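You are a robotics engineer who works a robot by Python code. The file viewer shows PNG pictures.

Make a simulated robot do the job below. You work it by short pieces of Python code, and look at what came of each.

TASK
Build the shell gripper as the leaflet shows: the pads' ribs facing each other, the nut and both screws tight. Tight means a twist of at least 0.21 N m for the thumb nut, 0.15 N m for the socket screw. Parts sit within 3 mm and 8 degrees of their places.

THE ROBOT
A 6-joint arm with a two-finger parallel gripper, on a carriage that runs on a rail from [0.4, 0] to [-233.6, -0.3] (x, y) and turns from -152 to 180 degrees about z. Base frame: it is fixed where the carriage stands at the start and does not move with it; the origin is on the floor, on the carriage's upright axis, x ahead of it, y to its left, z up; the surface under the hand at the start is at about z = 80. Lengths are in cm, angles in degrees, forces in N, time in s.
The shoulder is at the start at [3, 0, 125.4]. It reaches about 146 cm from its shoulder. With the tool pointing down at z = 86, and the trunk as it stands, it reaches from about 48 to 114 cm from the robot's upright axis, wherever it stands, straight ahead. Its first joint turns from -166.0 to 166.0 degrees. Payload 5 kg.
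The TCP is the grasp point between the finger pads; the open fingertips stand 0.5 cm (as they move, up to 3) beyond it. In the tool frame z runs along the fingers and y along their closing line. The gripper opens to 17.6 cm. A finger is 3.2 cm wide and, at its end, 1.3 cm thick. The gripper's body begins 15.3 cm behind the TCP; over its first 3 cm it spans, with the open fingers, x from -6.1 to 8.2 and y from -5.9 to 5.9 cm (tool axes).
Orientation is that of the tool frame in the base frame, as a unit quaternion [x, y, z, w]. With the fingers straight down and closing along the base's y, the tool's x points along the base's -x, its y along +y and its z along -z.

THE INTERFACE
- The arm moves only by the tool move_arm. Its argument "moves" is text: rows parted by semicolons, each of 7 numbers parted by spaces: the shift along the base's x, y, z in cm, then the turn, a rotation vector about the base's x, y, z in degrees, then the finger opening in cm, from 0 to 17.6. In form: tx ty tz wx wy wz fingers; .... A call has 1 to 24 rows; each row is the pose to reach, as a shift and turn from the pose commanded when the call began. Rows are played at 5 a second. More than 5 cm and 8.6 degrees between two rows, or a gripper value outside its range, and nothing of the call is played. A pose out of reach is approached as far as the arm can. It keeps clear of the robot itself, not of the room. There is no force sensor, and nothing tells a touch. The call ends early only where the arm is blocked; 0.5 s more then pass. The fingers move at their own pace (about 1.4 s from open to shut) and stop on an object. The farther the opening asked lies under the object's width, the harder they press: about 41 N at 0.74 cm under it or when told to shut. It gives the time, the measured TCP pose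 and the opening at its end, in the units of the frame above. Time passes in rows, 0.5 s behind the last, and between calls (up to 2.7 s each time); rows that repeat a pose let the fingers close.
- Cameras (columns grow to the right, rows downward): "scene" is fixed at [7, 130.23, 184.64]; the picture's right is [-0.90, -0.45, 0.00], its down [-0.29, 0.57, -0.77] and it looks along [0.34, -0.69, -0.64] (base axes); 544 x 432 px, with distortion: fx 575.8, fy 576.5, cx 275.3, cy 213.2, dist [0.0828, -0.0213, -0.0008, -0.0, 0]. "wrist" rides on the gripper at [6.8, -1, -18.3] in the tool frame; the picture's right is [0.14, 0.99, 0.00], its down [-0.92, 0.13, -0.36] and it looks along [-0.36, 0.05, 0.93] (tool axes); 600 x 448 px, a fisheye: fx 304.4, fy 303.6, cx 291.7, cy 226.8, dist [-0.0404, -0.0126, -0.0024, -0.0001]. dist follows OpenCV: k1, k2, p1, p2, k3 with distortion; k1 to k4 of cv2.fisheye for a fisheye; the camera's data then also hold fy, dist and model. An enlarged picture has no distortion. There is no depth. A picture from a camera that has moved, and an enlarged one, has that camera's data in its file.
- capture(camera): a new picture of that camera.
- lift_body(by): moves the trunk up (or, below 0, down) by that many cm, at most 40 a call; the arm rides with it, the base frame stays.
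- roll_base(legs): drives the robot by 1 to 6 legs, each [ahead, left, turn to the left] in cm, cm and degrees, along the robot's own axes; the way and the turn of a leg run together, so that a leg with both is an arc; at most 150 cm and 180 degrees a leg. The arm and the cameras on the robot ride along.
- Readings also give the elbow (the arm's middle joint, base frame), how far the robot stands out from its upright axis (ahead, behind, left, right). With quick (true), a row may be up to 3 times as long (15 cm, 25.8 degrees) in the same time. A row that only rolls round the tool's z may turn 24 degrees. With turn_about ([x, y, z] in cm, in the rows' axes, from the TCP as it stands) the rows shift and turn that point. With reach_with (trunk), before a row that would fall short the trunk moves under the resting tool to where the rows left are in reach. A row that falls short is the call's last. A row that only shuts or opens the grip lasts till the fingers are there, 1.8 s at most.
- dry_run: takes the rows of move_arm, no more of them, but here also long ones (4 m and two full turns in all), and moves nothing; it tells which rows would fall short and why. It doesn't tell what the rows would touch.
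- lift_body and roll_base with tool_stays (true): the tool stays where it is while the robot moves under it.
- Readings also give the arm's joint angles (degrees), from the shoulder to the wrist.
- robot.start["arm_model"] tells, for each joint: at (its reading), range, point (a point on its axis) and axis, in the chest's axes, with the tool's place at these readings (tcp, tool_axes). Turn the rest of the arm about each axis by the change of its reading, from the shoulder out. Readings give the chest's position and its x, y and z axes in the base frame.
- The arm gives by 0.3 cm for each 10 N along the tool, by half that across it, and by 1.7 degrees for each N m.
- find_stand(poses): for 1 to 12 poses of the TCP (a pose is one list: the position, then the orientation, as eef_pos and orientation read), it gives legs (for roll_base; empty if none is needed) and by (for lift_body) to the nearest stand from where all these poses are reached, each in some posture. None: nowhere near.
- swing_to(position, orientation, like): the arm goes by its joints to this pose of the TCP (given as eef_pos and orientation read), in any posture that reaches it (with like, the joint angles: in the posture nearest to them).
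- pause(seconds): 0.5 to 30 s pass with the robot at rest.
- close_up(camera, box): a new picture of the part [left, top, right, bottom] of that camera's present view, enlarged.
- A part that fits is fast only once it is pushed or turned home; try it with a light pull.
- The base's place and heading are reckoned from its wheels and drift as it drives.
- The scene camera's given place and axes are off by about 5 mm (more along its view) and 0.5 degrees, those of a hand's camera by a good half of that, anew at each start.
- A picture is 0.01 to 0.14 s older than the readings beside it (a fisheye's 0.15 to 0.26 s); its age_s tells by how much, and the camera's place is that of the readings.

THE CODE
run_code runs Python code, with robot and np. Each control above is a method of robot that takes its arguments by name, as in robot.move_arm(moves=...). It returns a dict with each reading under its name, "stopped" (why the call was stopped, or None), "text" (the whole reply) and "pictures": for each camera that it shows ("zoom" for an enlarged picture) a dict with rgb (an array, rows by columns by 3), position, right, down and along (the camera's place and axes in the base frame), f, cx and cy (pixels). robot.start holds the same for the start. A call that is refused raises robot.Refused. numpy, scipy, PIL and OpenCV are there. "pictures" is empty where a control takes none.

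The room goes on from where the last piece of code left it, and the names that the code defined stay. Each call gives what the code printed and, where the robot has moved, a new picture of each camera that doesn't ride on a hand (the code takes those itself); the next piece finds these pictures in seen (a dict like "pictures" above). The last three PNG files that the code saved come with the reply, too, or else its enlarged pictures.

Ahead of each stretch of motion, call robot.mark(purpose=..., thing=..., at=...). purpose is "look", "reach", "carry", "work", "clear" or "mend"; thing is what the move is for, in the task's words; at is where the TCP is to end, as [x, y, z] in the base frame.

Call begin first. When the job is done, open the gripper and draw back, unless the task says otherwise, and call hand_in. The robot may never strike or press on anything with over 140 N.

Request:
begin()

```text
The code runs in /workdir/runs/start0.
time: 0.0
eef_pos: [68.16, -5.6, 119.62]
orientation: [0.0, 1.0, -0.001, 0.0]
finger_gap: 17.6
joint angles: [4.9, 22.9, 0.0, 112.9, 0.0, 44.2, -4.9]
elbow: [32.42, -2.58, 183.36]
trunk travel left (down, up): [-22.1, 12.9]
robot x, y, heading: [0.24, -0.18, 0.0]
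stands out: [74.3, 256.6, 36.2, 24.7]
chest position: [0.11, 0.06, 125.36]
chest axes: [[1.0, 0.0, 0.0], [0.0, 1.0, 0.0], [0.0, 0.0, 1.0]]
at 0 s; pictures: scene
```

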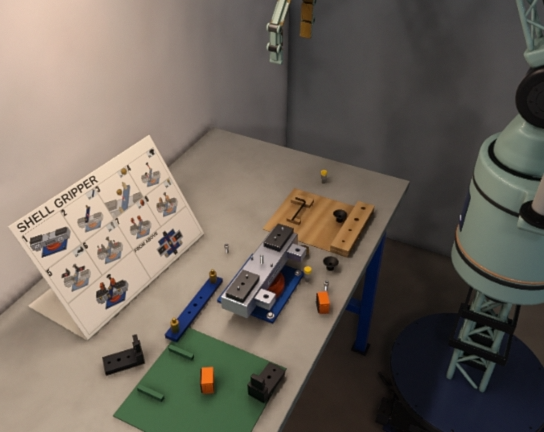

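```python
import numpy as np, cv2
from PIL import Image
print(robot.start.keys())
print(robot.start['text'])
print(robot.start['arm_model'])
def save(p,name):
    Image.fromarray(p['rgb']).save(name)
r=robot.close_up(camera='scene',box=[0,125,215,345])
print(r['text']); print({k:v for k,v in r['pictures']['zoom'].items() if k!='rgb'})
save(r['pictures']['zoom'],'leaf.png')
r=robot.capture(camera='wrist')
print(r['text']); print({k:v for k,v in r['pictures']['wrist'].items() if k!='rgb'})
save(r['pictures']['wrist'],'w0.png')
r=robot.close_up(camera='scene',box=[90,160,400,432])
save(r['pictures']['zoom'],'parts.png')
```

```text
dict_keys(['stopped', 'text', 'time', 'eef_pos', 'orientation', 'finger_gap', 'joint angles', 'elbow', 'trunk travel left (down, up)', 'robot x, y, heading', 'stands out', 'chest position', 'chest axes', 'pictures', 'arm_model'])
time: 0.0
eef_pos: [68.16, -5.6, 119.62]
orientation: [0.0, 1.0, -0.001, 0.0]
finger_gap: 17.6
joint angles: [4.9, 22.9, 0.0, 112.9, 0.0, 44.2, -4.9]
elbow: [32.42, -2.58, 183.36]
trunk travel left (down, up): [-22.1, 12.9]
robot x, y, heading: [0.24, -0.18, 0.0]
stands out: [74.3, 256.6, 36.2, 24.7]
chest position: [0.11, 0.06, 125.36]
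chest axes: [[1.0, 0.0, 0.0], [0.0, 1.0, 0.0], [0.0, 0.0, 1.0]]
{'at': [4.91, 22.94, 0.0, 112.89, 0.0, 44.17, -4.91], 'range': [[-164.0, 164.0], [-84.0, 118.0], [0.0, 0.0], [2.0, 147.0], [-164.0, 164.0], [-115.0, 115.0], [-172.0, 172.0]], 'point': [[3.0, 0.0, -17.8], [3.0, 0.0, 0.0], [10.57, -0.65, 17.95], [32.36, -2.52, 58.07], [46.03, -3.7, 50.4], [68.23, -5.6, 27.46], [68.23, -5.6, 20.46]], 'axis': [[0.0, 0.0, -1.0], [0.0856, 0.9963, 0.0], [0.0, 0.0, 0.0], [0.0856, 0.9963, 0.0], [0.6942, -0.0596, -0.7173], [0.0855, 0.9963, -0.0001], [-0.0001, -0.0001, -1.0]], 'slides': [False, False, False, False, False, False, False], 'tcp': [68.23, -5.61, -5.84], 'tool_axes': [[-1.0, -0.0001, 0.0001], [-0.0001, 1.0, -0.0001], [-0.0001, -0.0001, -1.0]]}
1.99 times; it has an f, cx and cy of its own
{'position': array([  7.  , 130.23, 184.64]), 'right': array([-0.8952, -0.4457,  0.    ]), 'down': array([-0.2858,  0.574 , -0.7674]), 'along': array([ 0.342 , -0.687 , -0.6412]), 'f': 1145.1, 'cx': 541.7, 'cy': 174.5, 'age_s': 0.024}
taken
{'position': array([ 61.41,  -6.52, 137.79]), 'right': array([-1.382e-01,  9.904e-01, -4.000e-04]), 'down': array([0.9236, 0.129 , 0.3609]), 'along': array([ 0.3575,  0.0495, -0.9326]), 'f': 304.4, 'cx': 291.7, 'cy': 226.8, 'fy': 303.6, 'dist': array([-0.0404, -0.0126, -0.0024, -0.0001]), 'model': 'fisheye', 'age_s': 0.236}
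at 0 s; pictures: leaf.png, w0.png, parts.png
```

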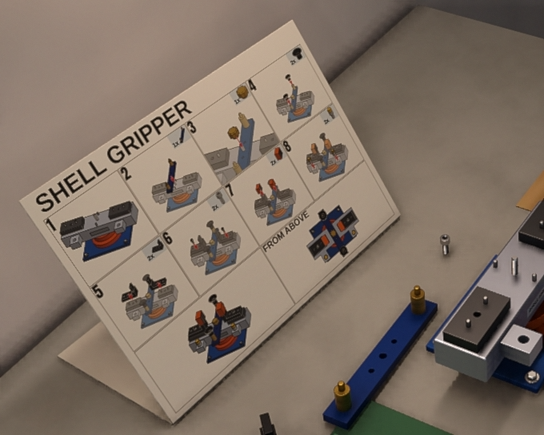

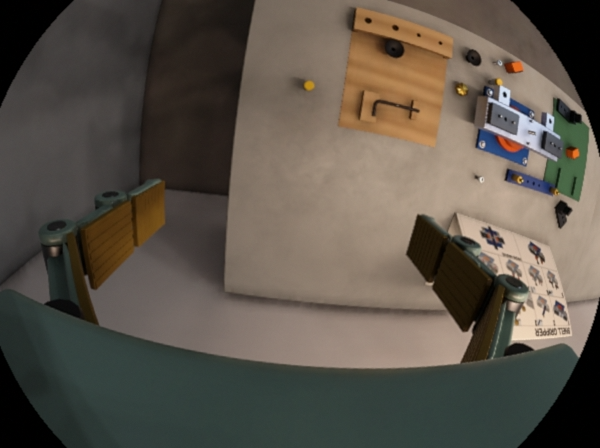

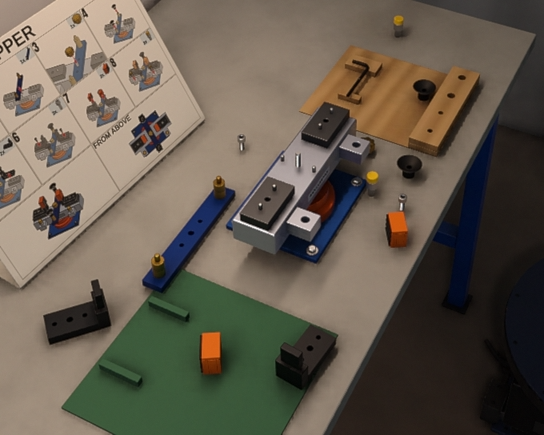

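```python
def zoom(cam,box,name=None):
    r=robot.close_up(camera=cam,box=box)
    p=r['pictures']['zoom']
    if name: save(p,name)
    return p
# mosaic of 6x zooms, for rectification
def mosaic(cam,x0,y0,nx,ny,w=90,h=72):
    ps=[]
    for j in range(ny):
        for i in range(nx):
            ps.append(zoom(cam,[x0+i*w,y0+j*h,x0+(i+1)*w,y0+(j+1)*h]))
    return ps
ps=mosaic('scene',0,125,3,3,w=80,h=72)
for p in ps: print(p['rgb'].shape,p['f'],p['cx'],p['cy'])
S=robot.start['pictures']['scene']
print({k:v for k,v in S.items() if k!='rgb'})
```

```text
(435, 544, 3) 3513.8 1662.5 531.4
(435, 544, 3) 3498.0 1208.0 532.0
(435, 544, 3) 3490.2 726.8 532.7
(435, 544, 3) 3517.7 1664.3 97.3
(435, 544, 3) 3498.0 1208.5 97.7
(435, 544, 3) 3486.3 726.5 97.9
(435, 544, 3) 3517.7 1664.3 -335.5
(435, 544, 3) 3501.9 1208.3 -336.3
(435, 544, 3) 3498.0 727.6 -337.5
{'position': array([  7.  , 130.23, 184.64]), 'right': array([-0.8952, -0.4457,  0.    ]), 'down': array([-0.2858,  0.574 , -0.7674]), 'along': array([ 0.342 , -0.687 , -0.6412]), 'f': 575.8, 'cx': 275.3, 'cy': 213.2, 'fy': 576.5, 'dist': array([ 0.0828, -0.0213, -0.0008, -0.    ,  0.    ]), 'model': 'radial', 'age_s': 0.024}
at 0 s; pictures: 011_zoom.png, 012_zoom.png, 013_zoom.png
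```

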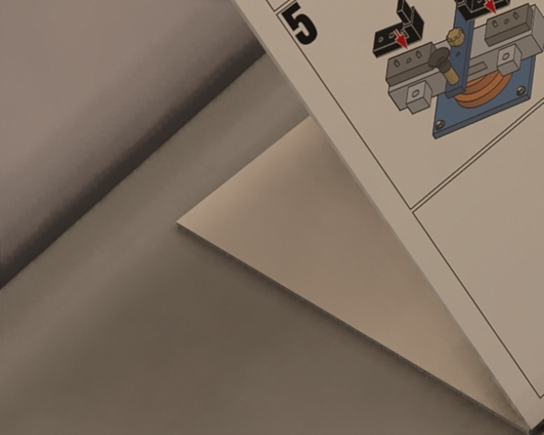

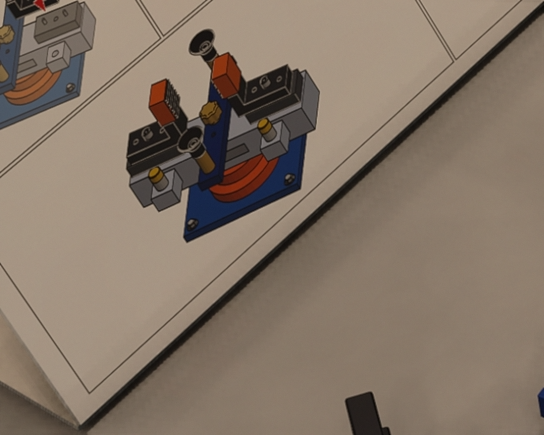

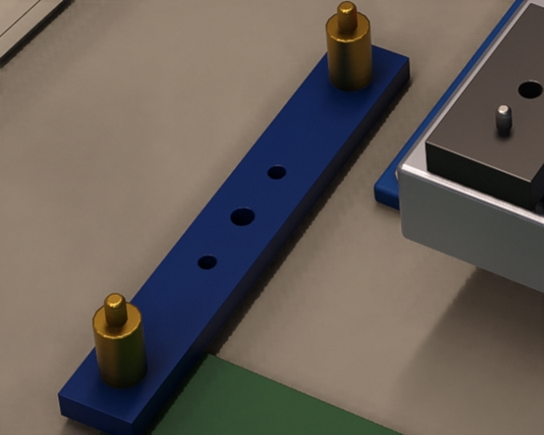

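```python
def ray(p,u,v):
    if p.get('model') is None:
        x=(u-p['cx'])/p['f']; y=(v-p['cy'])/p.get('fy',p['f'])
    else:
        K=np.array([[p['f'],0,p['cx']],[0,p['fy'],p['cy']],[0,0,1]])
        pt=np.array([[[u,v]]],float)
        if p['model']=='fisheye': x,y=cv2.fisheye.undistortPoints(pt,K,np.array(p['dist']))[0,0]
        else: x,y=cv2.undistortPoints(pt,K,np.array(p['dist']))[0,0]
    d=x*np.array(p['right'])+y*np.array(p['down'])+np.array(p['along'])
    return d/np.linalg.norm(d)
def onz(p,u,v,z):
    d=ray(p,u,v); o=np.array(p['position']); return o+d*(z-o[2])/d[2]
def proj(p,X):
    X=np.atleast_2d(np.array(X,float))-np.array(p['position'])
    c=np.stack([X@p['right'],X@p['down'],X@p['along']],1)
    if p.get('model') is None:
        return np.stack([p['f']*c[:,0]/c[:,2]+p['cx'],p.get('fy',p['f'])*c[:,1]/c[:,2]+p['cy']],1)
    K=np.array([[p['f'],0,p['cx']],[0,p['fy'],p['cy']],[0,0,1]])
    if p['model']=='fisheye':
        return cv2.fisheye.projectPoints(c[None],np.zeros(3),np.zeros(3),K,np.array(p['dist']))[0][0]
    return cv2.projectPoints(c,np.zeros(3),np.zeros(3),K,np.array(p['dist']))[0][:,0]
L={'position':S['position'],'right':S['right'],'down':S['down'],'along':S['along'],'f':1145.1,'cx':541.7,'cy':174.5}
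cs=np.array([(20,201),(293,20),(400,216),(175,422)],float)
n=(cs-[541.7,174.5])/1145.1
W,H=2400,1700
Hm=cv2.getPerspectiveTransform(np.float32([[0,0],[W,0],[W,H],[0,H]]),np.float32(n))
out=np.zeros((H,W,3),np.uint8)
for p in ps:
    K=np.array([[p['f'],0,p['cx']],[0,p['f'],p['cy']],[0,0,1]])
    M=K@Hm
    w=cv2.warpPerspective(p['rgb'],M,(W,H),flags=cv2.INTER_CUBIC|cv2.WARP_INVERSE_MAP)
    m=cv2.warpPerspective(np.ones(p['rgb'].shape[:2],np.uint8),M,(W,H),flags=cv2.INTER_NEAREST|cv2.WARP_INVERSE_MAP)
    m=cv2.erode(m,np.ones((7,7),np.uint8))
    out[m>0]=w[m>0]
o2=np.clip(out.astype(float)*1.45,0,255).astype(np.uint8)
Image.fromarray(o2[150:1250,:1250]).save('l1.png')
Image.fromarray(o2[150:1250,1150:]).save('l2.png')
Image.fromarray(o2[1100:]).save('l3.png')
```

```text
at 0 s; pictures: l1.png, l2.png
```

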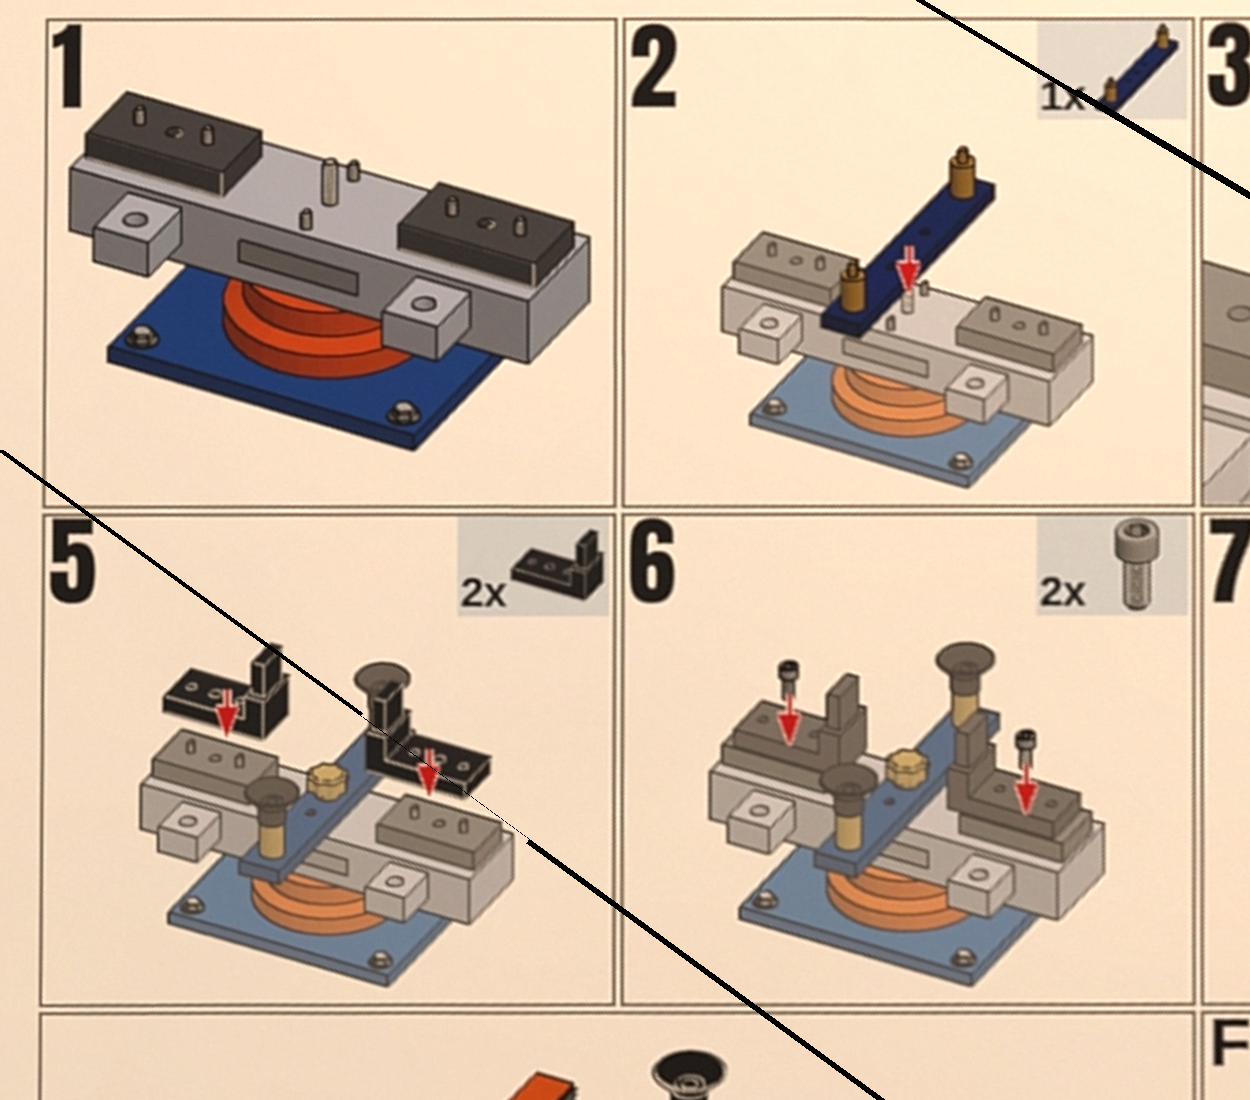

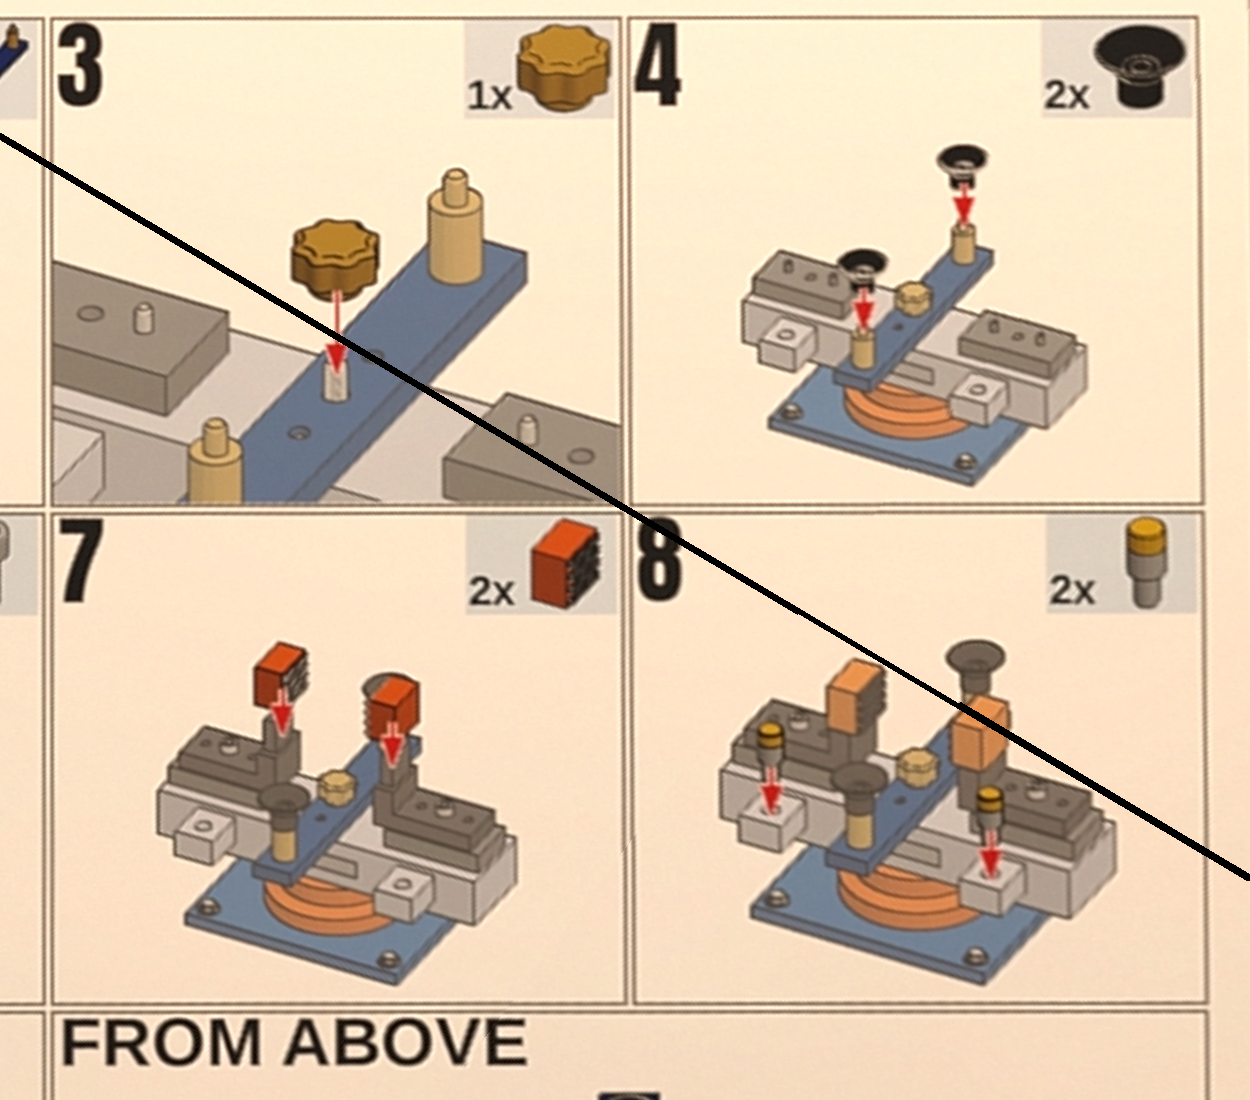

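View /workdir/runs/start0/l3.png

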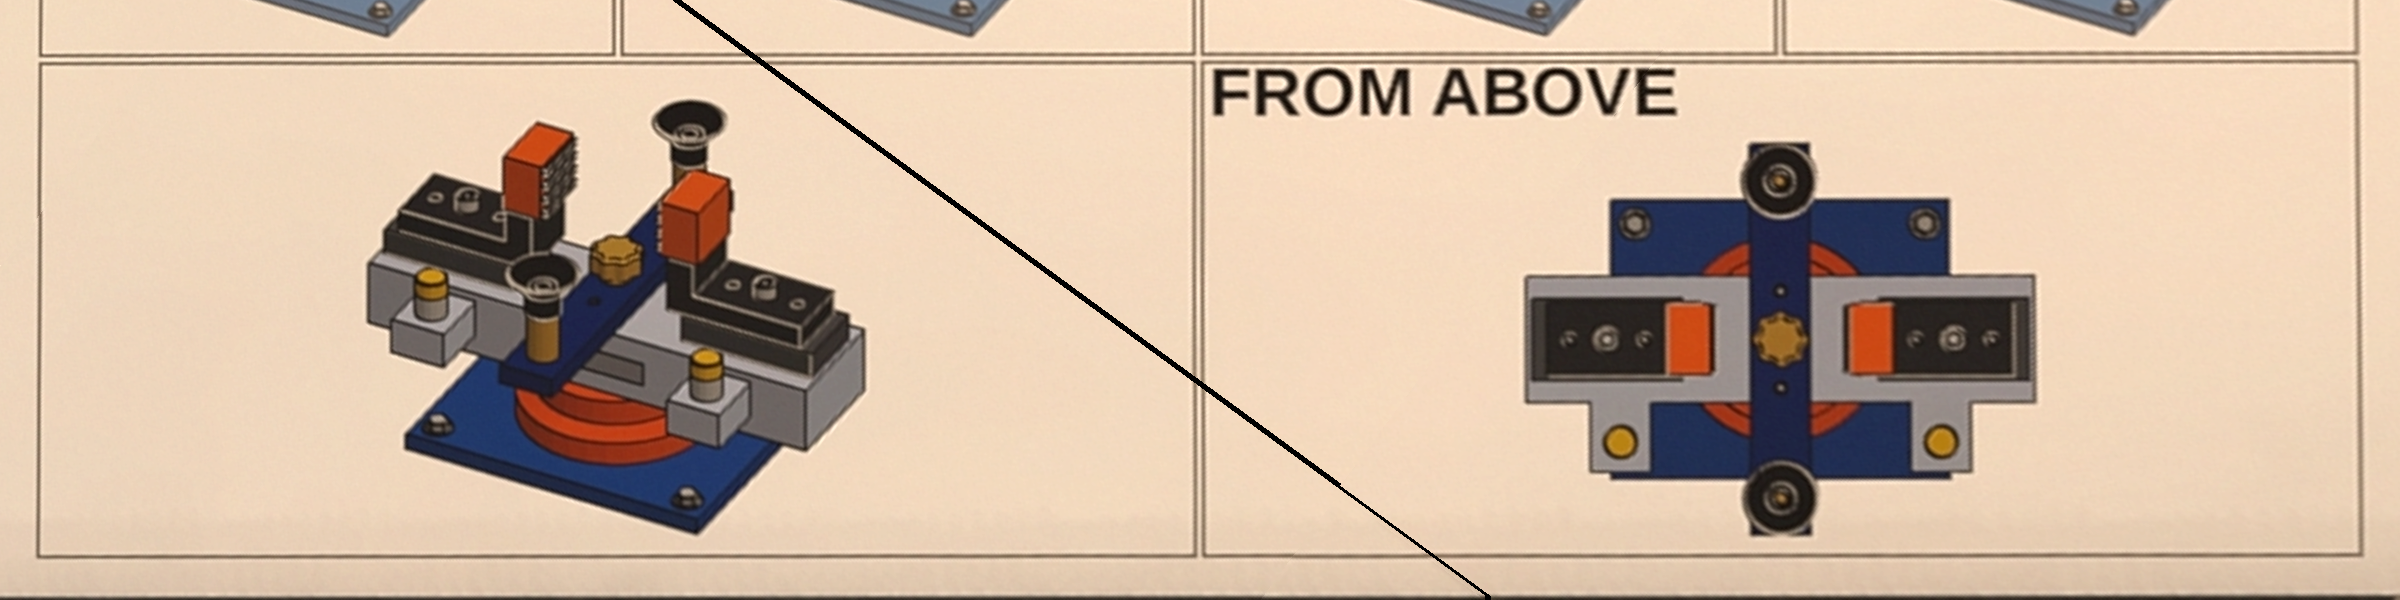

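```python
Z={}
Z['body']=zoom('scene',[215,215,325,325],'z1.png')
Z['board']=zoom('scene',[260,165,380,265],'z2.png')
Z['small']=zoom('scene',[275,245,365,320],'z3.png')
for k in Z: print(k,Z[k]['f'],Z[k]['cx'],Z[k]['cy'],Z[k]['along'])
```

```text
body 2286.0 292.9 -7.1 [ 0.342  -0.687  -0.6412]
board 2511.8 77.6 209.7 [ 0.342  -0.687  -0.6412]
small 3355.4 12.1 -185.0 [ 0.342  -0.687  -0.6412]
at 0 s; pictures: z1.png, z2.png, z3.png
```

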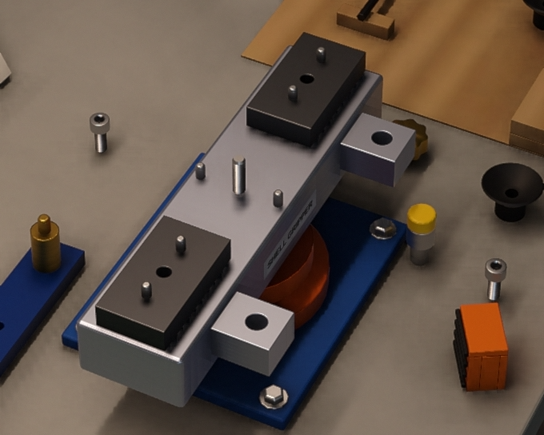

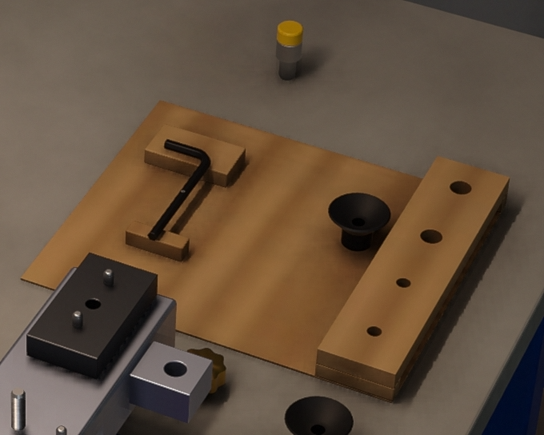

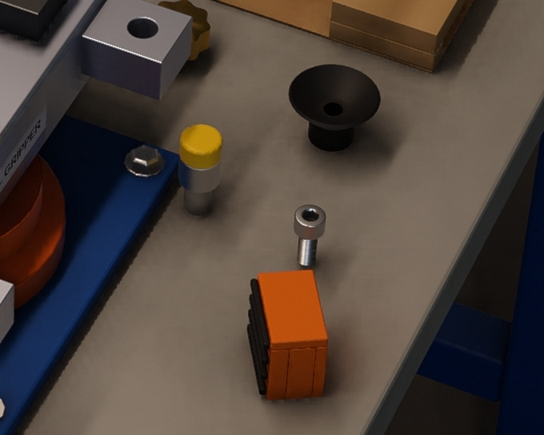

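```python
Z['jawA']=zoom('scene',[85,320,175,392],'z1.png')
Z['jawB']=zoom('scene',[190,345,300,425],'z2.png')
Z['key']=zoom('scene',[270,185,330,233],'z3.png')
```

```text
at 0 s; pictures: z1.png, z2.png, z3.png
```

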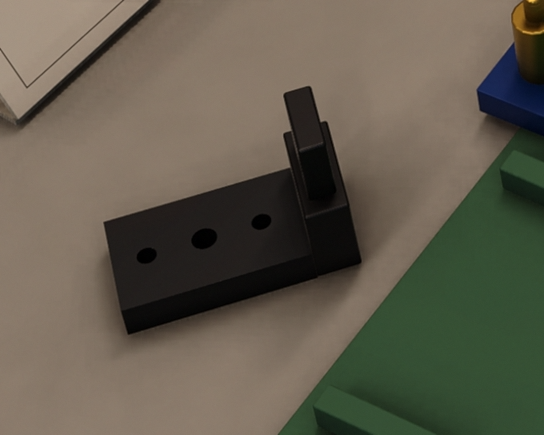

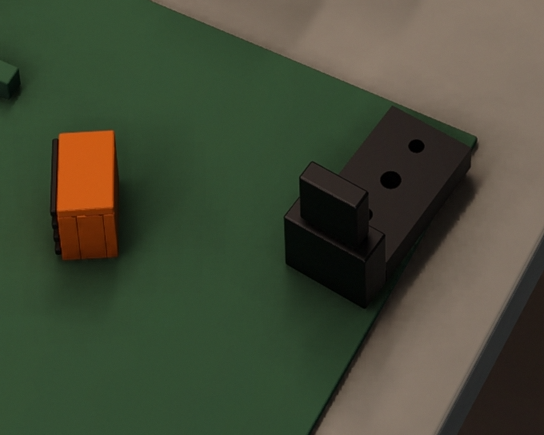

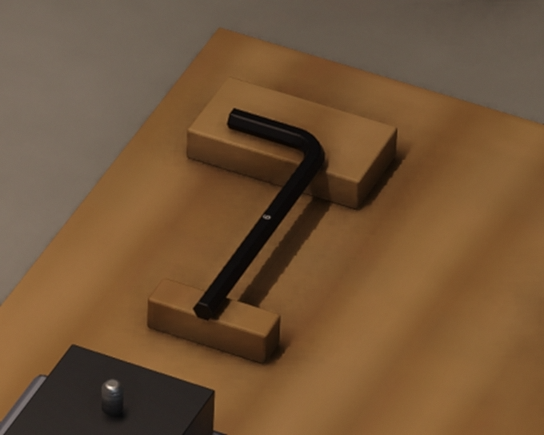

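```python
Z['wbody']=zoom('wrist',[455,70,585,200],'z1.png')
Z['wboard']=zoom('wrist',[330,0,480,150],'z2.png')
Z['wfar']=zoom('wrist',[500,90,600,240],'z3.png')
for k in ['wbody','wboard','wfar']: print({a:b for a,b in Z[k].items() if a!='rgb'},Z[k]['rgb'].shape)
```

```text
{'position': array([ 61.41,  -6.52, 137.79]), 'right': array([-1.382e-01,  9.904e-01, -4.000e-04]), 'down': array([0.9236, 0.129 , 0.3609]), 'along': array([ 0.3575,  0.0495, -0.9326]), 'f': 293.5, 'cx': -29.5, 'cy': 629.2, 'age_s': 0.236} (600, 600, 3)
{'position': array([ 61.41,  -6.52, 137.79]), 'right': array([-1.382e-01,  9.904e-01, -4.000e-04]), 'down': array([0.9236, 0.129 , 0.3609]), 'along': array([ 0.3575,  0.0495, -0.9326]), 'f': 583.5, 'cx': -49.6, 'cy': 752.0, 'age_s': 0.236} (600, 600, 3)
{'position': array([ 61.41,  -6.52, 137.79]), 'right': array([-1.382e-01,  9.904e-01, -4.000e-04]), 'down': array([0.9236, 0.129 , 0.3609]), 'along': array([ 0.3575,  0.0495, -0.9326]), 'f': 269.4, 'cx': 22.0, 'cy': 577.6, 'age_s': 0.236} (600, 600, 3)
at 0 s; pictures: z1.png, z2.png, z3.png
```

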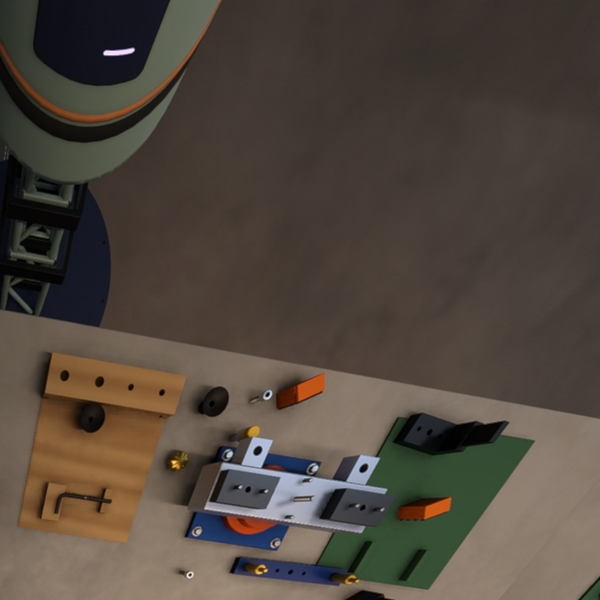

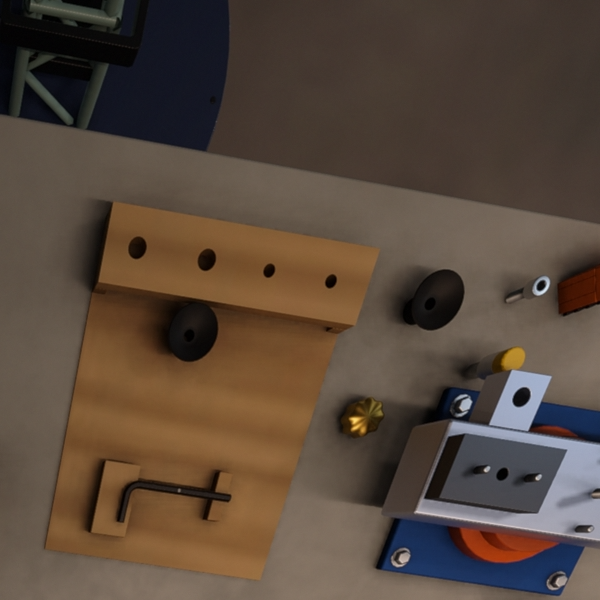

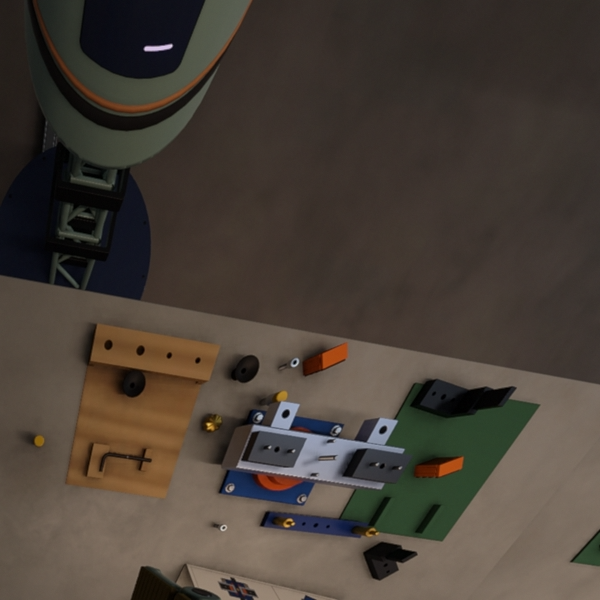

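```python
def tri(*obs):
    A=np.zeros((3,3));b=np.zeros(3);L=[]
    for p,u,v in obs:
        d=ray(p,u,v);o=np.array(p['position']);M=np.eye(3)-np.outer(d,d);A+=M;b+=M@o;L.append((o,M))
    X=np.linalg.solve(A,b)
    return X,[round(float(np.linalg.norm(M@(X-o))),3) for o,M in L]
np.set_printoptions(precision=3,suppress=True)
for nm,a,b in [('holeA',('body',307,79),('wboard',502,474)),('portA',('body',381,138),('wboard',521,397)),('screw2',('body',495,265),('wboard',541,286)),
  ('holeB',('body',164,272),('wbody',361,507)),('portB',('body',256,322),('wbody',363,467)),('screw1',('body',99,119),('wbody',190,575)),
  ('h1',('board',460,188),('wboard',137,247)),('h2',('board',431,236),('wboard',207,259)),('h3',('board',403,283),('wboard',269,271)),('h4',('board',374,331),('wboard',331,281)),
  ('boardc',('board',21,279),('wboard',261,579)),('boardc2',('board',161,101),('wboard',45,549)),('keydot',('key',267,217),('wboard',179,491)),('plug2',('small',201,139),('wboard',513,359))]:
    print(nm,*tri((Z[a[0]],a[1],a[2]),(Z[b[0]],b[1],b[2])))
Z['w1']=zoom('wrist',[485,100,545,150],'z1.png')
Z['w2']=zoom('wrist',[440,45,500,100],'z2.png')
Z['w3']=zoom('wrist',[355,85,425,130],'z3.png')
for k in ['w1','w2','w3']: print({a:b for a,b in Z[k].items() if a in('f','cx','cy')},Z[k]['rgb'].shape)
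```

```text
holeA [52.716 34.66  88.977] [0.794, 0.794]
portA [47.198 35.318 86.88 ] [0.855, 0.855]
screw2 [38.368 37.353 81.716] [0.883, 0.883]
holeB [52.665 53.092 89.009] [0.845, 0.845]
portB [47.075 52.392 86.953] [0.919, 0.919]
screw1 [66.846 37.03  81.493] [0.775, 0.775]
h1 [40.21   5.469 81.053] [0.99, 0.99]
h2 [40.192 11.041 81.152] [0.953, 0.953]
h3 [40.204 16.097 81.119] [0.912, 0.912]
h4 [40.172 21.137 81.197] [0.911, 0.911]
boardc [62.774 24.408 78.742] [0.848, 0.848]
boardc2 [62.938  3.048 78.413] [0.81, 0.81]
keydot [56.433 13.672 80.53 ] [0.829, 0.829]
plug2 [43.699 36.564 82.994] [0.889, 0.889]
{'f': 1071.0, 'cx': -837.6, 'cy': 827.3} (600, 600, 3)
{'f': 1238.8, 'cx': -722.3, 'cy': 1187.7} (600, 600, 3)
{'f': 1976.9, 'cx': -434.9, 'cy': 1185.5} (600, 600, 3)
at 0 s; pictures: z1.png, z2.png, z3.png
```

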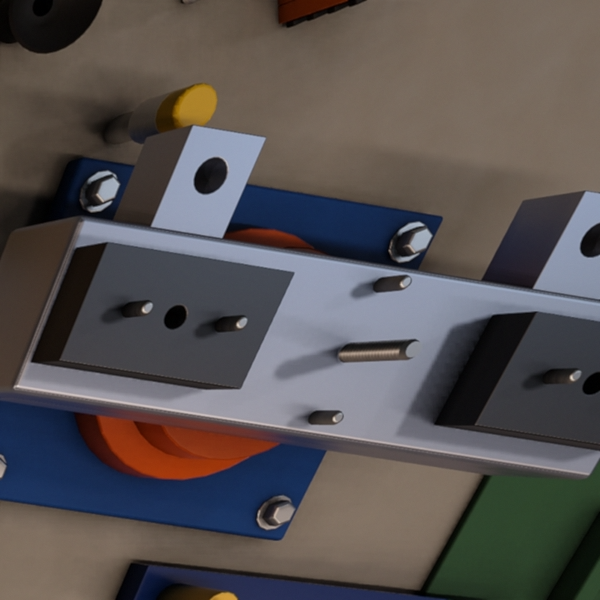

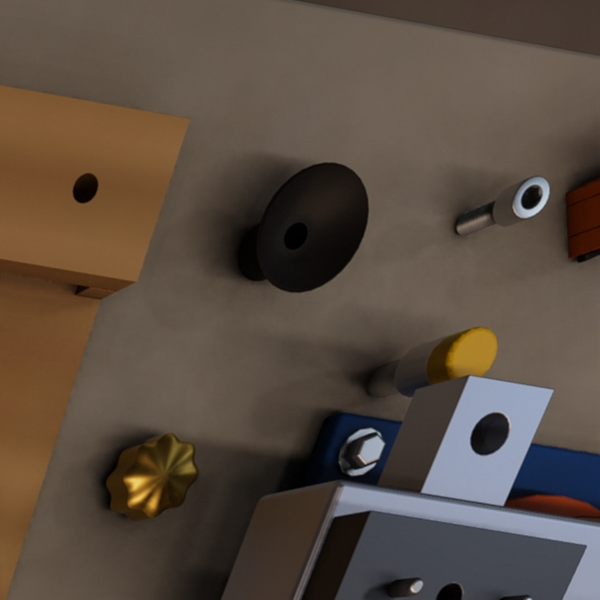

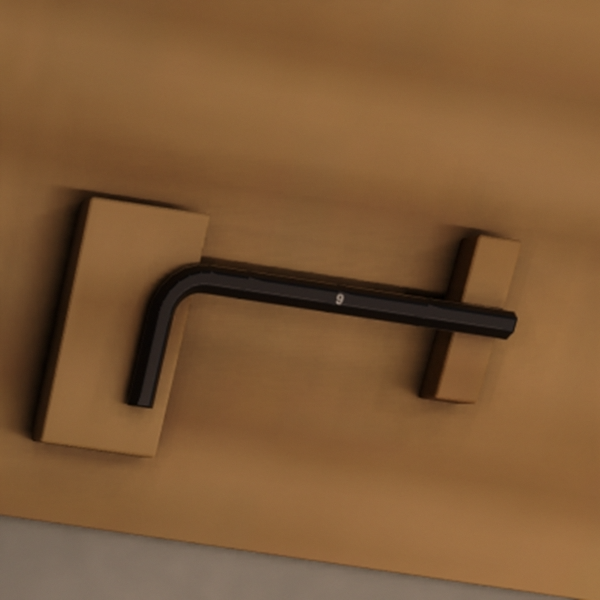

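```python
Z['g0']=zoom('scene',[245,0,335,72],'z1.png')
Z['gl']=zoom('wrist',[30,160,190,320],'z2.png')
Z['gr']=zoom('wrist',[390,200,550,360],'z3.png')
print(proj(Z['g0'],[[68.16,-5.6-8.8,119.1],[68.16,-5.6+8.8,119.1]]))
print(proj(Z['gl'],[[68.16-1.6,-5.6-8.8,119.1],[68.16+1.6,-5.6-8.8,119.1]]))
print(proj(Z['gr'],[[68.16-1.6,-5.6+8.8,119.1],[68.16+1.6,-5.6+8.8,119.1]]))
print([m for m in dir(robot) if not m.startswith('_')])
```

```text
[[392.395 200.635]
 [226.494 348.867]]
[[538.794 159.623]
 [540.991 253.71 ]]
[[ 62.983 111.395]
 [ 37.687 190.477]]
['Refused', 'start']
at 0 s; pictures: z1.png, z2.png, z3.png
```

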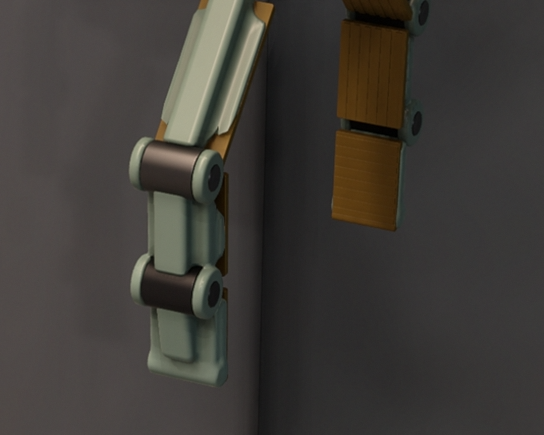

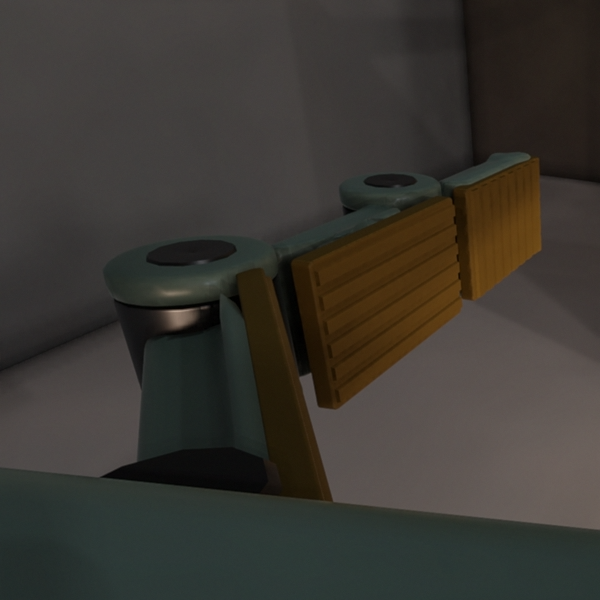

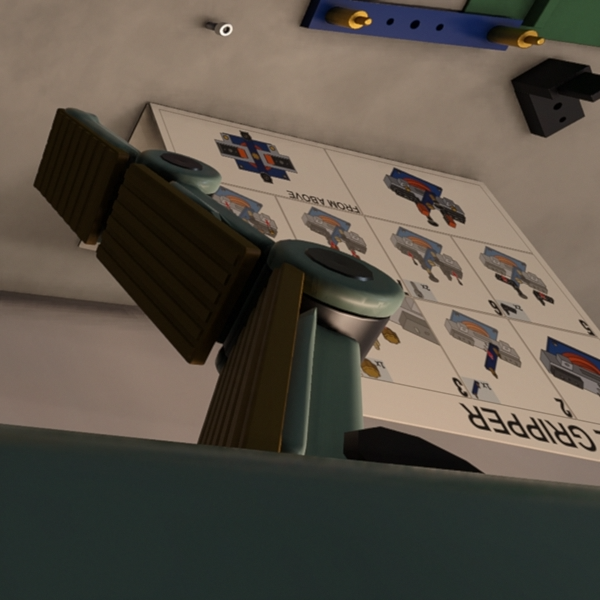

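```python
from scipy.spatial.transform import Rotation as Rot
from scipy.optimize import least_squares
def up(p,box,s=4,name='c.png',gain=1.0,marks=None,gamma=1.0):
    x0,y0,x1,y1=box
    im=p['rgb'][y0:y1,x0:x1].astype(float)
    im=np.clip(255*(im*gain/255)**gamma,0,255).astype(np.uint8)
    im=cv2.resize(im,None,fx=s,fy=s,interpolation=cv2.INTER_CUBIC)
    if marks is not None:
        for u,v in marks:
            cv2.drawMarker(im,(int(round((u-x0+.5)*s-.5)),int(round((v-y0+.5)*s-.5))),(0,255,0),cv2.MARKER_CROSS,9,1)
    if name: Image.fromarray(im).save(name)
    return im
Z['bar']=zoom('scene',[160,265,240,341],'z1.png')
Z['wbar']=zoom('wrist',[500,160,565,205],'z2.png')
st=robot.start
for nm,pos in [('plug1',[47,-3,80]),('cup1',[44,13,80]),('screw2',[38.4,37.4,80]),('pad',[36,42,80])]:
    d=np.array(pos)-np.array(st['eef_pos'])
    r=robot.dry_run(moves=f"{d[0]} {d[1]} {d[2]} 0 0 0 5")
    print(nm,r['text'])
```

```text
plug1 every row is in reach
cup1 every row is in reach
screw2 every row is in reach
pad every row is in reach
at 0 s; pictures: scene, z1.png, z2.png
```

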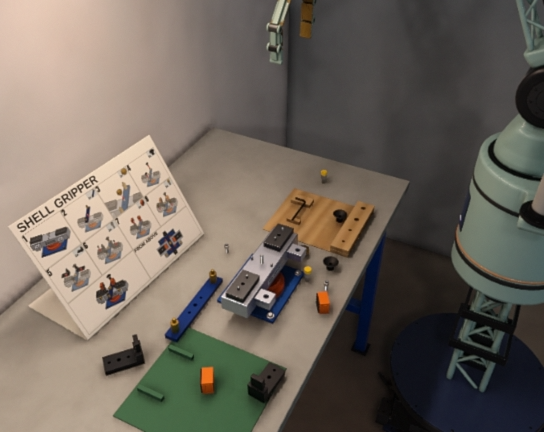

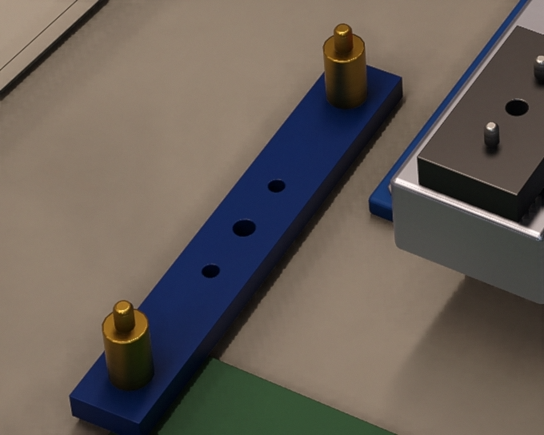

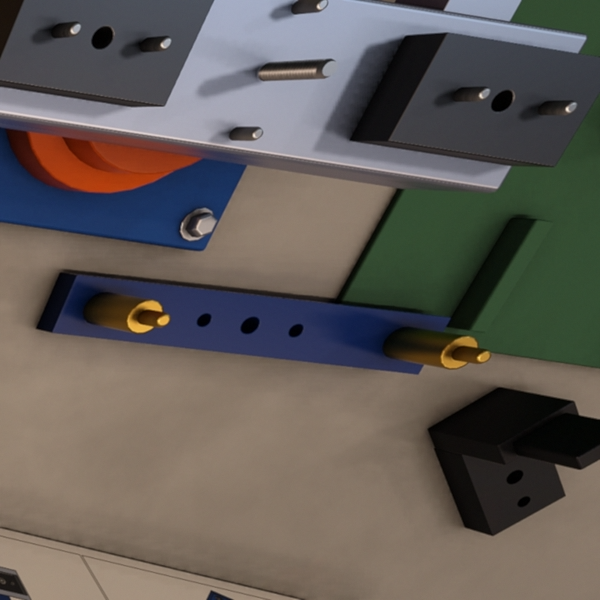

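```python
def blob(p,u,v,r=14,dark=True,frac=0.5,ch=None):
    im=p['rgb'].astype(float); g=im.sum(2) if ch is None else im[...,ch]
    g=cv2.GaussianBlur(g,(0,0),0.7)
    u=int(round(u));v=int(round(v))
    x0,y0=max(u-r,0),max(v-r,0)
    w=g[y0:v+r+1,x0:u+r+1]
    s=6
    w=cv2.resize(w,None,fx=s,fy=s,interpolation=cv2.INTER_CUBIC)
    if not dark: w=-w
    bg=np.median(np.r_[w[0],w[-1],w[:,0],w[:,-1]])
    cy,cx=(v-y0)*s+s//2,(u-x0)*s+s//2
    fg=np.percentile(w[cy-2*s:cy+2*s,cx-2*s:cx+2*s],50)
    m=(w<fg+(bg-fg)*frac).astype(np.uint8)
    n,lab=cv2.connectedComponents(m)
    m=(lab==lab[cy,cx]).astype(np.uint8)
    c=max(cv2.findContours(m,cv2.RETR_EXTERNAL,cv2.CHAIN_APPROX_NONE)[0],key=len)
    (ex,ey),(a,b),an=cv2.fitEllipse(c)
    return ((ex+.5)/s-.5+x0,(ey+.5)/s-.5+y0,a/s,b/s)
OBS=[]  # (name,pic,u,v,sigma_px)
def is_scene(p): return abs(p['position'][1]-130.23)<0.01
def skey(p): return tuple(np.round(np.r_[p['position'],p['along'],p['right']],4))
def add(nm,k,u,v,r=None,sig=1.0,**kw):
    p=Z[k]
    if r:
        b=blob(p,u,v,r,**kw)
        if np.hypot(b[0]-u,b[1]-v)>4: print('far',nm,k,u,v,b)
        u,v=b[:2]
    OBS.append((nm,k,u,v,sig))
CAL={'s':np.zeros(6),'w':np.zeros(6),'st':{}}
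def corr(p,cal=None,usest=True):
    cal=cal or CAL
    R=np.stack([p['right'],p['down'],p['along']],1).astype(float)
    U,_,Vt=np.linalg.svd(R);R=U@Vt
    d=cal['s'] if is_scene(p) else cal['w']
    o=np.array(p['position'],float)+R@d[:3]; R=R@Rot.from_rotvec(np.radians(d[3:])).as_matrix()
    if usest and not is_scene(p) and skey(p) in cal['st']:
        e=cal['st'][skey(p)]; o=o+e[:3]; R=Rot.from_rotvec(np.radians(e[3:])).as_matrix()@R
    q=dict(p);q['position']=o;q['right'],q['down'],q['along']=R.T
    return q
PTS={};FIX={}
def BA(verbose=True,stp=0.05,str_=0.08):
    names=sorted({o[0] for o in OBS}); 
    names=[n for n in names if n in FIX or len({skey(Z[o[1]]) for o in OBS if o[0]==n})>1]
    obs=[o for o in OBS if o[0] in names]
    sts=sorted({skey(Z[o[1]]) for o in obs if not is_scene(Z[o[1]])})
    x0=[CAL['s'],CAL['w']]+[CAL['st'].get(s,np.zeros(6)) for s in sts]
    for n in names:
        x0.append(FIX[n][0] if n in FIX else tri(*[(corr(Z[o[1]]),o[2],o[3]) for o in obs if o[0]==n])[0])
    x0=np.concatenate(x0); ns=len(sts)
    def unpack(x):
        return {'s':x[:6],'w':x[6:12],'st':{s:x[12+6*i:18+6*i] for i,s in enumerate(sts)}},dict(zip(names,x[12+6*ns:].reshape(-1,3)))
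    byk={}
    for o in obs: byk.setdefault(o[1],[]).append(o)
    def res(x):
        cal,P=unpack(x);r=[]
        for k,l in byk.items():
            q=corr(Z[k],cal)
            r.append(((proj(q,[P[o[0]] for o in l])-[[o[2],o[3]] for o in l])/np.array([[o[4]] for o in l])).ravel())
        r.append(cal['s']/[.5,.5,1,.5,.5,.5]); r.append(cal['w']/[.3,.3,.4,.3,.3,.3])
        for s in sts: r.append(cal['st'][s]/([stp]*3+[str_]*3))
        for n in names:
            if n in FIX: r.append((P[n]-FIX[n][0])/FIX[n][1])
        for a,b in SAMEZ:
            if a in P and b in P: r.append([(P[a][2]-P[b][2])/0.01])
        return np.concatenate(r)
    s=least_squares(res,x0,loss='soft_l1',f_scale=2.0,x_scale='jac')
    cal,P=unpack(s.x);CAL.update(cal);PTS.update(P)
    cov=np.linalg.pinv(s.jac.T@s.jac);sd=np.sqrt(np.diag(cov))
    if verbose:
        print('scene',cal['s'],sd[:6]);print('wrist',cal['w'],sd[6:12])
        for s_ in sts: print('  st',np.array(s_[:3]),cal['st'][s_])
        for i,n in enumerate(names): print(n,P[n],sd[12+6*ns+3*i:15+6*ns+3*i])
        for k,l in byk.items():
            e=proj(corr(Z[k]),[P[o[0]] for o in l])-[[o[2],o[3]] for o in l]
            for o,ee in zip(l,e):
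                if np.linalg.norm(ee)>2*o[4]: print('  big',o[0],k,ee)
SAMEZ=[('holeA','holeB'),('portA','portB'),('h1','h2'),('h2','h3'),('h3','h4'),('boardc','boardc2')]
add('holeA','body',307,79,12);add('holeA','w1',175,317,18);add('holeA','wbar',103,37,18)
add('holeB','body',164,272,12);add('holeB','wbar',502,100,18);add('holeB','bar',516,107,18)
add('portA','body',381,138,16);add('portA','w1',211,175,26);add('portA','small',143,28,22);add('portA','w2',490,433,28)
add('portB','body',256,322,16);add('portB','wbody',363,467,9)
for n,a,b in [('h1',(460,188),(137,247)),('h2',(431,236),(207,259)),('h3',(403,283),(269,271)),('h4',(374,331),(331,281))]:
    add(n,'board',*a,15);add(n,'wboard',*b,16)
add('bar0','bar',244,228,16,ch=2);add('bar0','wbar',250,325,14,ch=2)
add('bar1','bar',276,186,13,ch=2);add('bar1','wbar',204,320,12,ch=2)
add('bar2','bar',210,271,13,ch=2);add('bar2','wbar',296,330,12,ch=2)
add('boardc','board',21,279,sig=2);add('boardc','wboard',261,579,sig=2)
add('boardc2','board',161,101,sig=2);add('boardc2','wboard',45,549,sig=2)
add('keydot','key',267,217,sig=2);add('keydot','w3',340,299,sig=2)
# finger tip corners at the start pose
T0=np.array([68.2,-5.6,119.6])
FIX['fL1']=(T0+[-1.6,-8.8,-.5],0.1);FIX['fL2']=(T0+[1.6,-8.8,-.5],0.1);FIX['fR1']=(T0+[-1.6,8.8,-.5],0.1);FIX['fR2']=(T0+[1.6,8.8,-.5],0.1)
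add('fL1','g0',396,230,sig=2);add('fL2','g0',332,219,sig=2)
add('fL1','gl',540,160,sig=2);add('fL2','gl',542,251,sig=2)
add('fR1','gr',58,109,sig=2);add('fR2','gr',33,186,sig=2)
BA()
```

```text
scene [ 0.289 -0.028 -0.01   0.319  0.46  -0.374] [0.435 0.438 0.839 0.148 0.166 0.234]
wrist [ 0.068  0.091 -0.224 -0.088 -0.01   0.214] [0.101 0.11  0.136 0.239 0.169 0.181]
  st [ 61.41  -6.52 137.79] [ 0.001  0.002  0.004  0.005 -0.006 -0.014]
bar0 [63.232 56.28  81.164] [0.295 0.35  0.27 ]
bar1 [63.305 53.672 81.1  ] [0.288 0.337 0.269]
bar2 [63.158 58.888 81.235] [0.301 0.364 0.272]
boardc [62.209 23.773 79.875] [0.25  0.235 0.285]
boardc2 [62.24   2.718 79.875] [0.222 0.197 0.285]
fL1 [ 66.606 -14.39  119.119] [0.072 0.08  0.086]
fL2 [ 69.791 -14.405 119.067] [0.074 0.08  0.086]
fR1 [ 66.618   3.204 119.107] [0.075 0.082 0.094]
fR2 [ 69.792   3.188 119.09 ] [0.078 0.082 0.093]
h1 [39.763  5.139 82.195] [0.231 0.167 0.259]
h2 [39.766 10.643 82.195] [0.238 0.178 0.259]
h3 [39.768 15.644 82.195] [0.245 0.191 0.259]
h4 [39.768 20.651 82.195] [0.252 0.208 0.259]
holeA [52.327 33.983 89.877] [0.222 0.23  0.222]
holeB [52.333 52.437 89.877] [0.266 0.328 0.223]
keydot [55.858 13.194 81.749] [0.205 0.159 0.255]
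portA [46.804 34.69  87.773] [0.241 0.245 0.229]
portB [46.807 51.713 87.773] [0.282 0.33  0.229]
at 0 s; pictures: none, as the robot has not moved
```

```python
for uv in [(400,216),(175,422)]: print(onz(corr(L),*uv,80))
R0=Rot.from_matrix(np.diag([-1.,1,-1]))
CMD=np.array([68.2,-5.6,119.6,0.,17.6,0,0])  # x y z yaw gap tiltx tilty
def RR(c): return Rot.from_rotvec(np.radians([c[5],c[6],0]))*Rot.from_euler('z',c[3],degrees=True)*R0
LOG=[]
def meas(r):
    R=Rot.from_quat(r['orientation']);e=(R*RR(CMD).inv()).as_rotvec(degrees=True)
    return np.array(r['eef_pos'])-CMD[:3],e
def play(rows,verbose=True):
    global CMD,LAST
    rows=[np.array(q,float) for q in rows]
    nb=int(np.ceil(len(rows)/24)); per=int(np.ceil(len(rows)/nb))
    for i in range(0,len(rows),per):
        ch=rows[i:i+per];t=[]
        for q in ch:
            if abs(q[5]-CMD[5])+abs(q[6]-CMD[6])<1e-9:
                ax=Rot.from_rotvec(np.radians([q[5],q[6],0])).apply([0,0,1]); w=ax*(q[3]-CMD[3])
            else: w=(RR(q)*RR(CMD).inv()).as_rotvec(degrees=True)
            t.append(' '.join('%.4f'%a for a in [*(q[:3]-CMD[:3]),*w,q[4]]))
        r=robot.move_arm(moves='; '.join(t));CMD=ch[-1].copy();LAST=r
        dp,e=meas(r);LOG.append((CMD.copy(),r))
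        if verbose: print('t',r['time'],'cmd',CMD[:5],'dpos',dp,'drot',e,'gap',r['finger_gap'],'j7',r['joint angles'][-1],'stop',r['stopped'])
        if r['stopped']: print(r['text']);raise RuntimeError('stopped')
    return r
def wp(x=None,y=None,z=None,yaw=None,gap=None,tx=None,ty=None,base=None):
    c=(CMD if base is None else base).copy()
    for i,a in enumerate([x,y,z,yaw,gap,tx,ty]):
        if a is not None: c[i]=a
    return c
def plan(wps,v=4.6,w=8.2,rad=3.0,acc=2.5,start=None,gv=3.0):
    P=[(CMD if start is None else start).copy()]+[np.array(q,float) for q in wps]
    def dist(a,b): return max(np.linalg.norm(b[:3]-a[:3])/v,np.linalg.norm((b-a)[[3,5,6]])/w,abs(b[4]-a[4])/gv,1e-9)
    D=[P[0]]
    for i in range(1,len(P)-1):
        a,b,c=P[i-1:i+2];rr=rad[i-1] if np.ndim(rad) else rad
        f1=min(.5,rr/max(np.linalg.norm(b[:3]-a[:3]),1e-6));f2=min(.5,rr/max(np.linalg.norm(b[:3]-c[:3]),1e-6))
        p0=b+(a-b)*f1;p2=b+(c-b)*f2
        for s in np.linspace(0,1,12): D.append((1-s)**2*p0+2*s*(1-s)*b+s*s*p2)
    D.append(P[-1]);D=np.array(D)
    S_=np.r_[0,np.cumsum([dist(D[i],D[i+1]) for i in range(len(D)-1)])];Ltot=S_[-1]
    ta=min(acc,np.sqrt(Ltot*acc));vp=ta/acc;T=Ltot/vp+ta;n=max(1,int(np.ceil(T)))
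    rows=[]
    for t in np.arange(1,n+1)*T/n:
        s=.5*t*t/acc if t<ta else (Ltot-.5*(T-t)**2/acc if t>T-ta else .5*ta*ta/acc+vp*(t-ta))
        rows.append(np.array([np.interp(s,S_,D[:,j]) for j in range(7)]))
    rows[-1]=P[-1]
    return rows
def go(*wps,**kw): return play(plan(wps,**kw))
def grip(g): return play([wp(gap=g)])
def cap(k):
    r=robot.capture(camera='wrist');Z[k]=r['pictures']['wrist'];Z[k]['cmd']=CMD.copy();return Z[k]
def zat(k,cam,X,half=None,name=None):
    # enlarged picture about a world point
    base=S if cam=='scene' else robot.capture(camera='wrist')['pictures']['wrist']
    u,v=proj(corr(base),X)[0]
    hw,hh=(45,36) if cam=='scene' else (50,50)
    if half: hw,hh=half,half*hh/hw
    Wd,Hh=(544,432) if cam=='scene' else (600,448)
    u=np.clip(u,hw,Wd-hw);v=np.clip(v,hh,Hh-hh)
    Z[k]=zoom(cam,[int(round(a)) for a in (u-hw,v-hh,u+hw,v+hh)],name);Z[k]['cmd']=CMD.copy();return Z[k]
robot.mark(purpose='reach',thing='blue bar',at=[63.2,56.3,83.2])
go(wp(63.2,42,103,66,5.5))
save(cap('a0'),'z1.png')
print(LAST['text'])
```

```text
[75.387 32.941 80.   ]
[79.497 74.438 80.   ]
t 3.8 cmd [ 63.2  42.  103.   66.    5.5] dpos [ 0.14 -0.13  0.04] drot [ 0.062 -0.096  0.077] gap 5.45 j7 -31.1 stop None
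time: 3.8
eef_pos: [63.34, 41.87, 103.04]
orientation: [-0.545, 0.838, 0.0, 0.001]
finger_gap: 5.45
joint angles: [-34.9, 38.5, 0.0, 108.6, 0.0, 32.8, -31.1]
elbow: [39.23, 25.1, 173.45]
joints allow a turn about the tool's z of: [200.0, -140.0]
trunk travel left (down, up): [-22.1, 12.9]
robot x, y, heading: [0.24, -0.18, 0.0]
stands out: [70.4, 256.6, 48.8, 24.7]
chest position: [0.11, 0.05, 125.37]
chest axes: [[1.0, 0.0, 0.0], [0.0, 1.0, 0.0001], [0.0, -0.0001, 1.0]]
at 4 s; pictures: scene, z1.png
```

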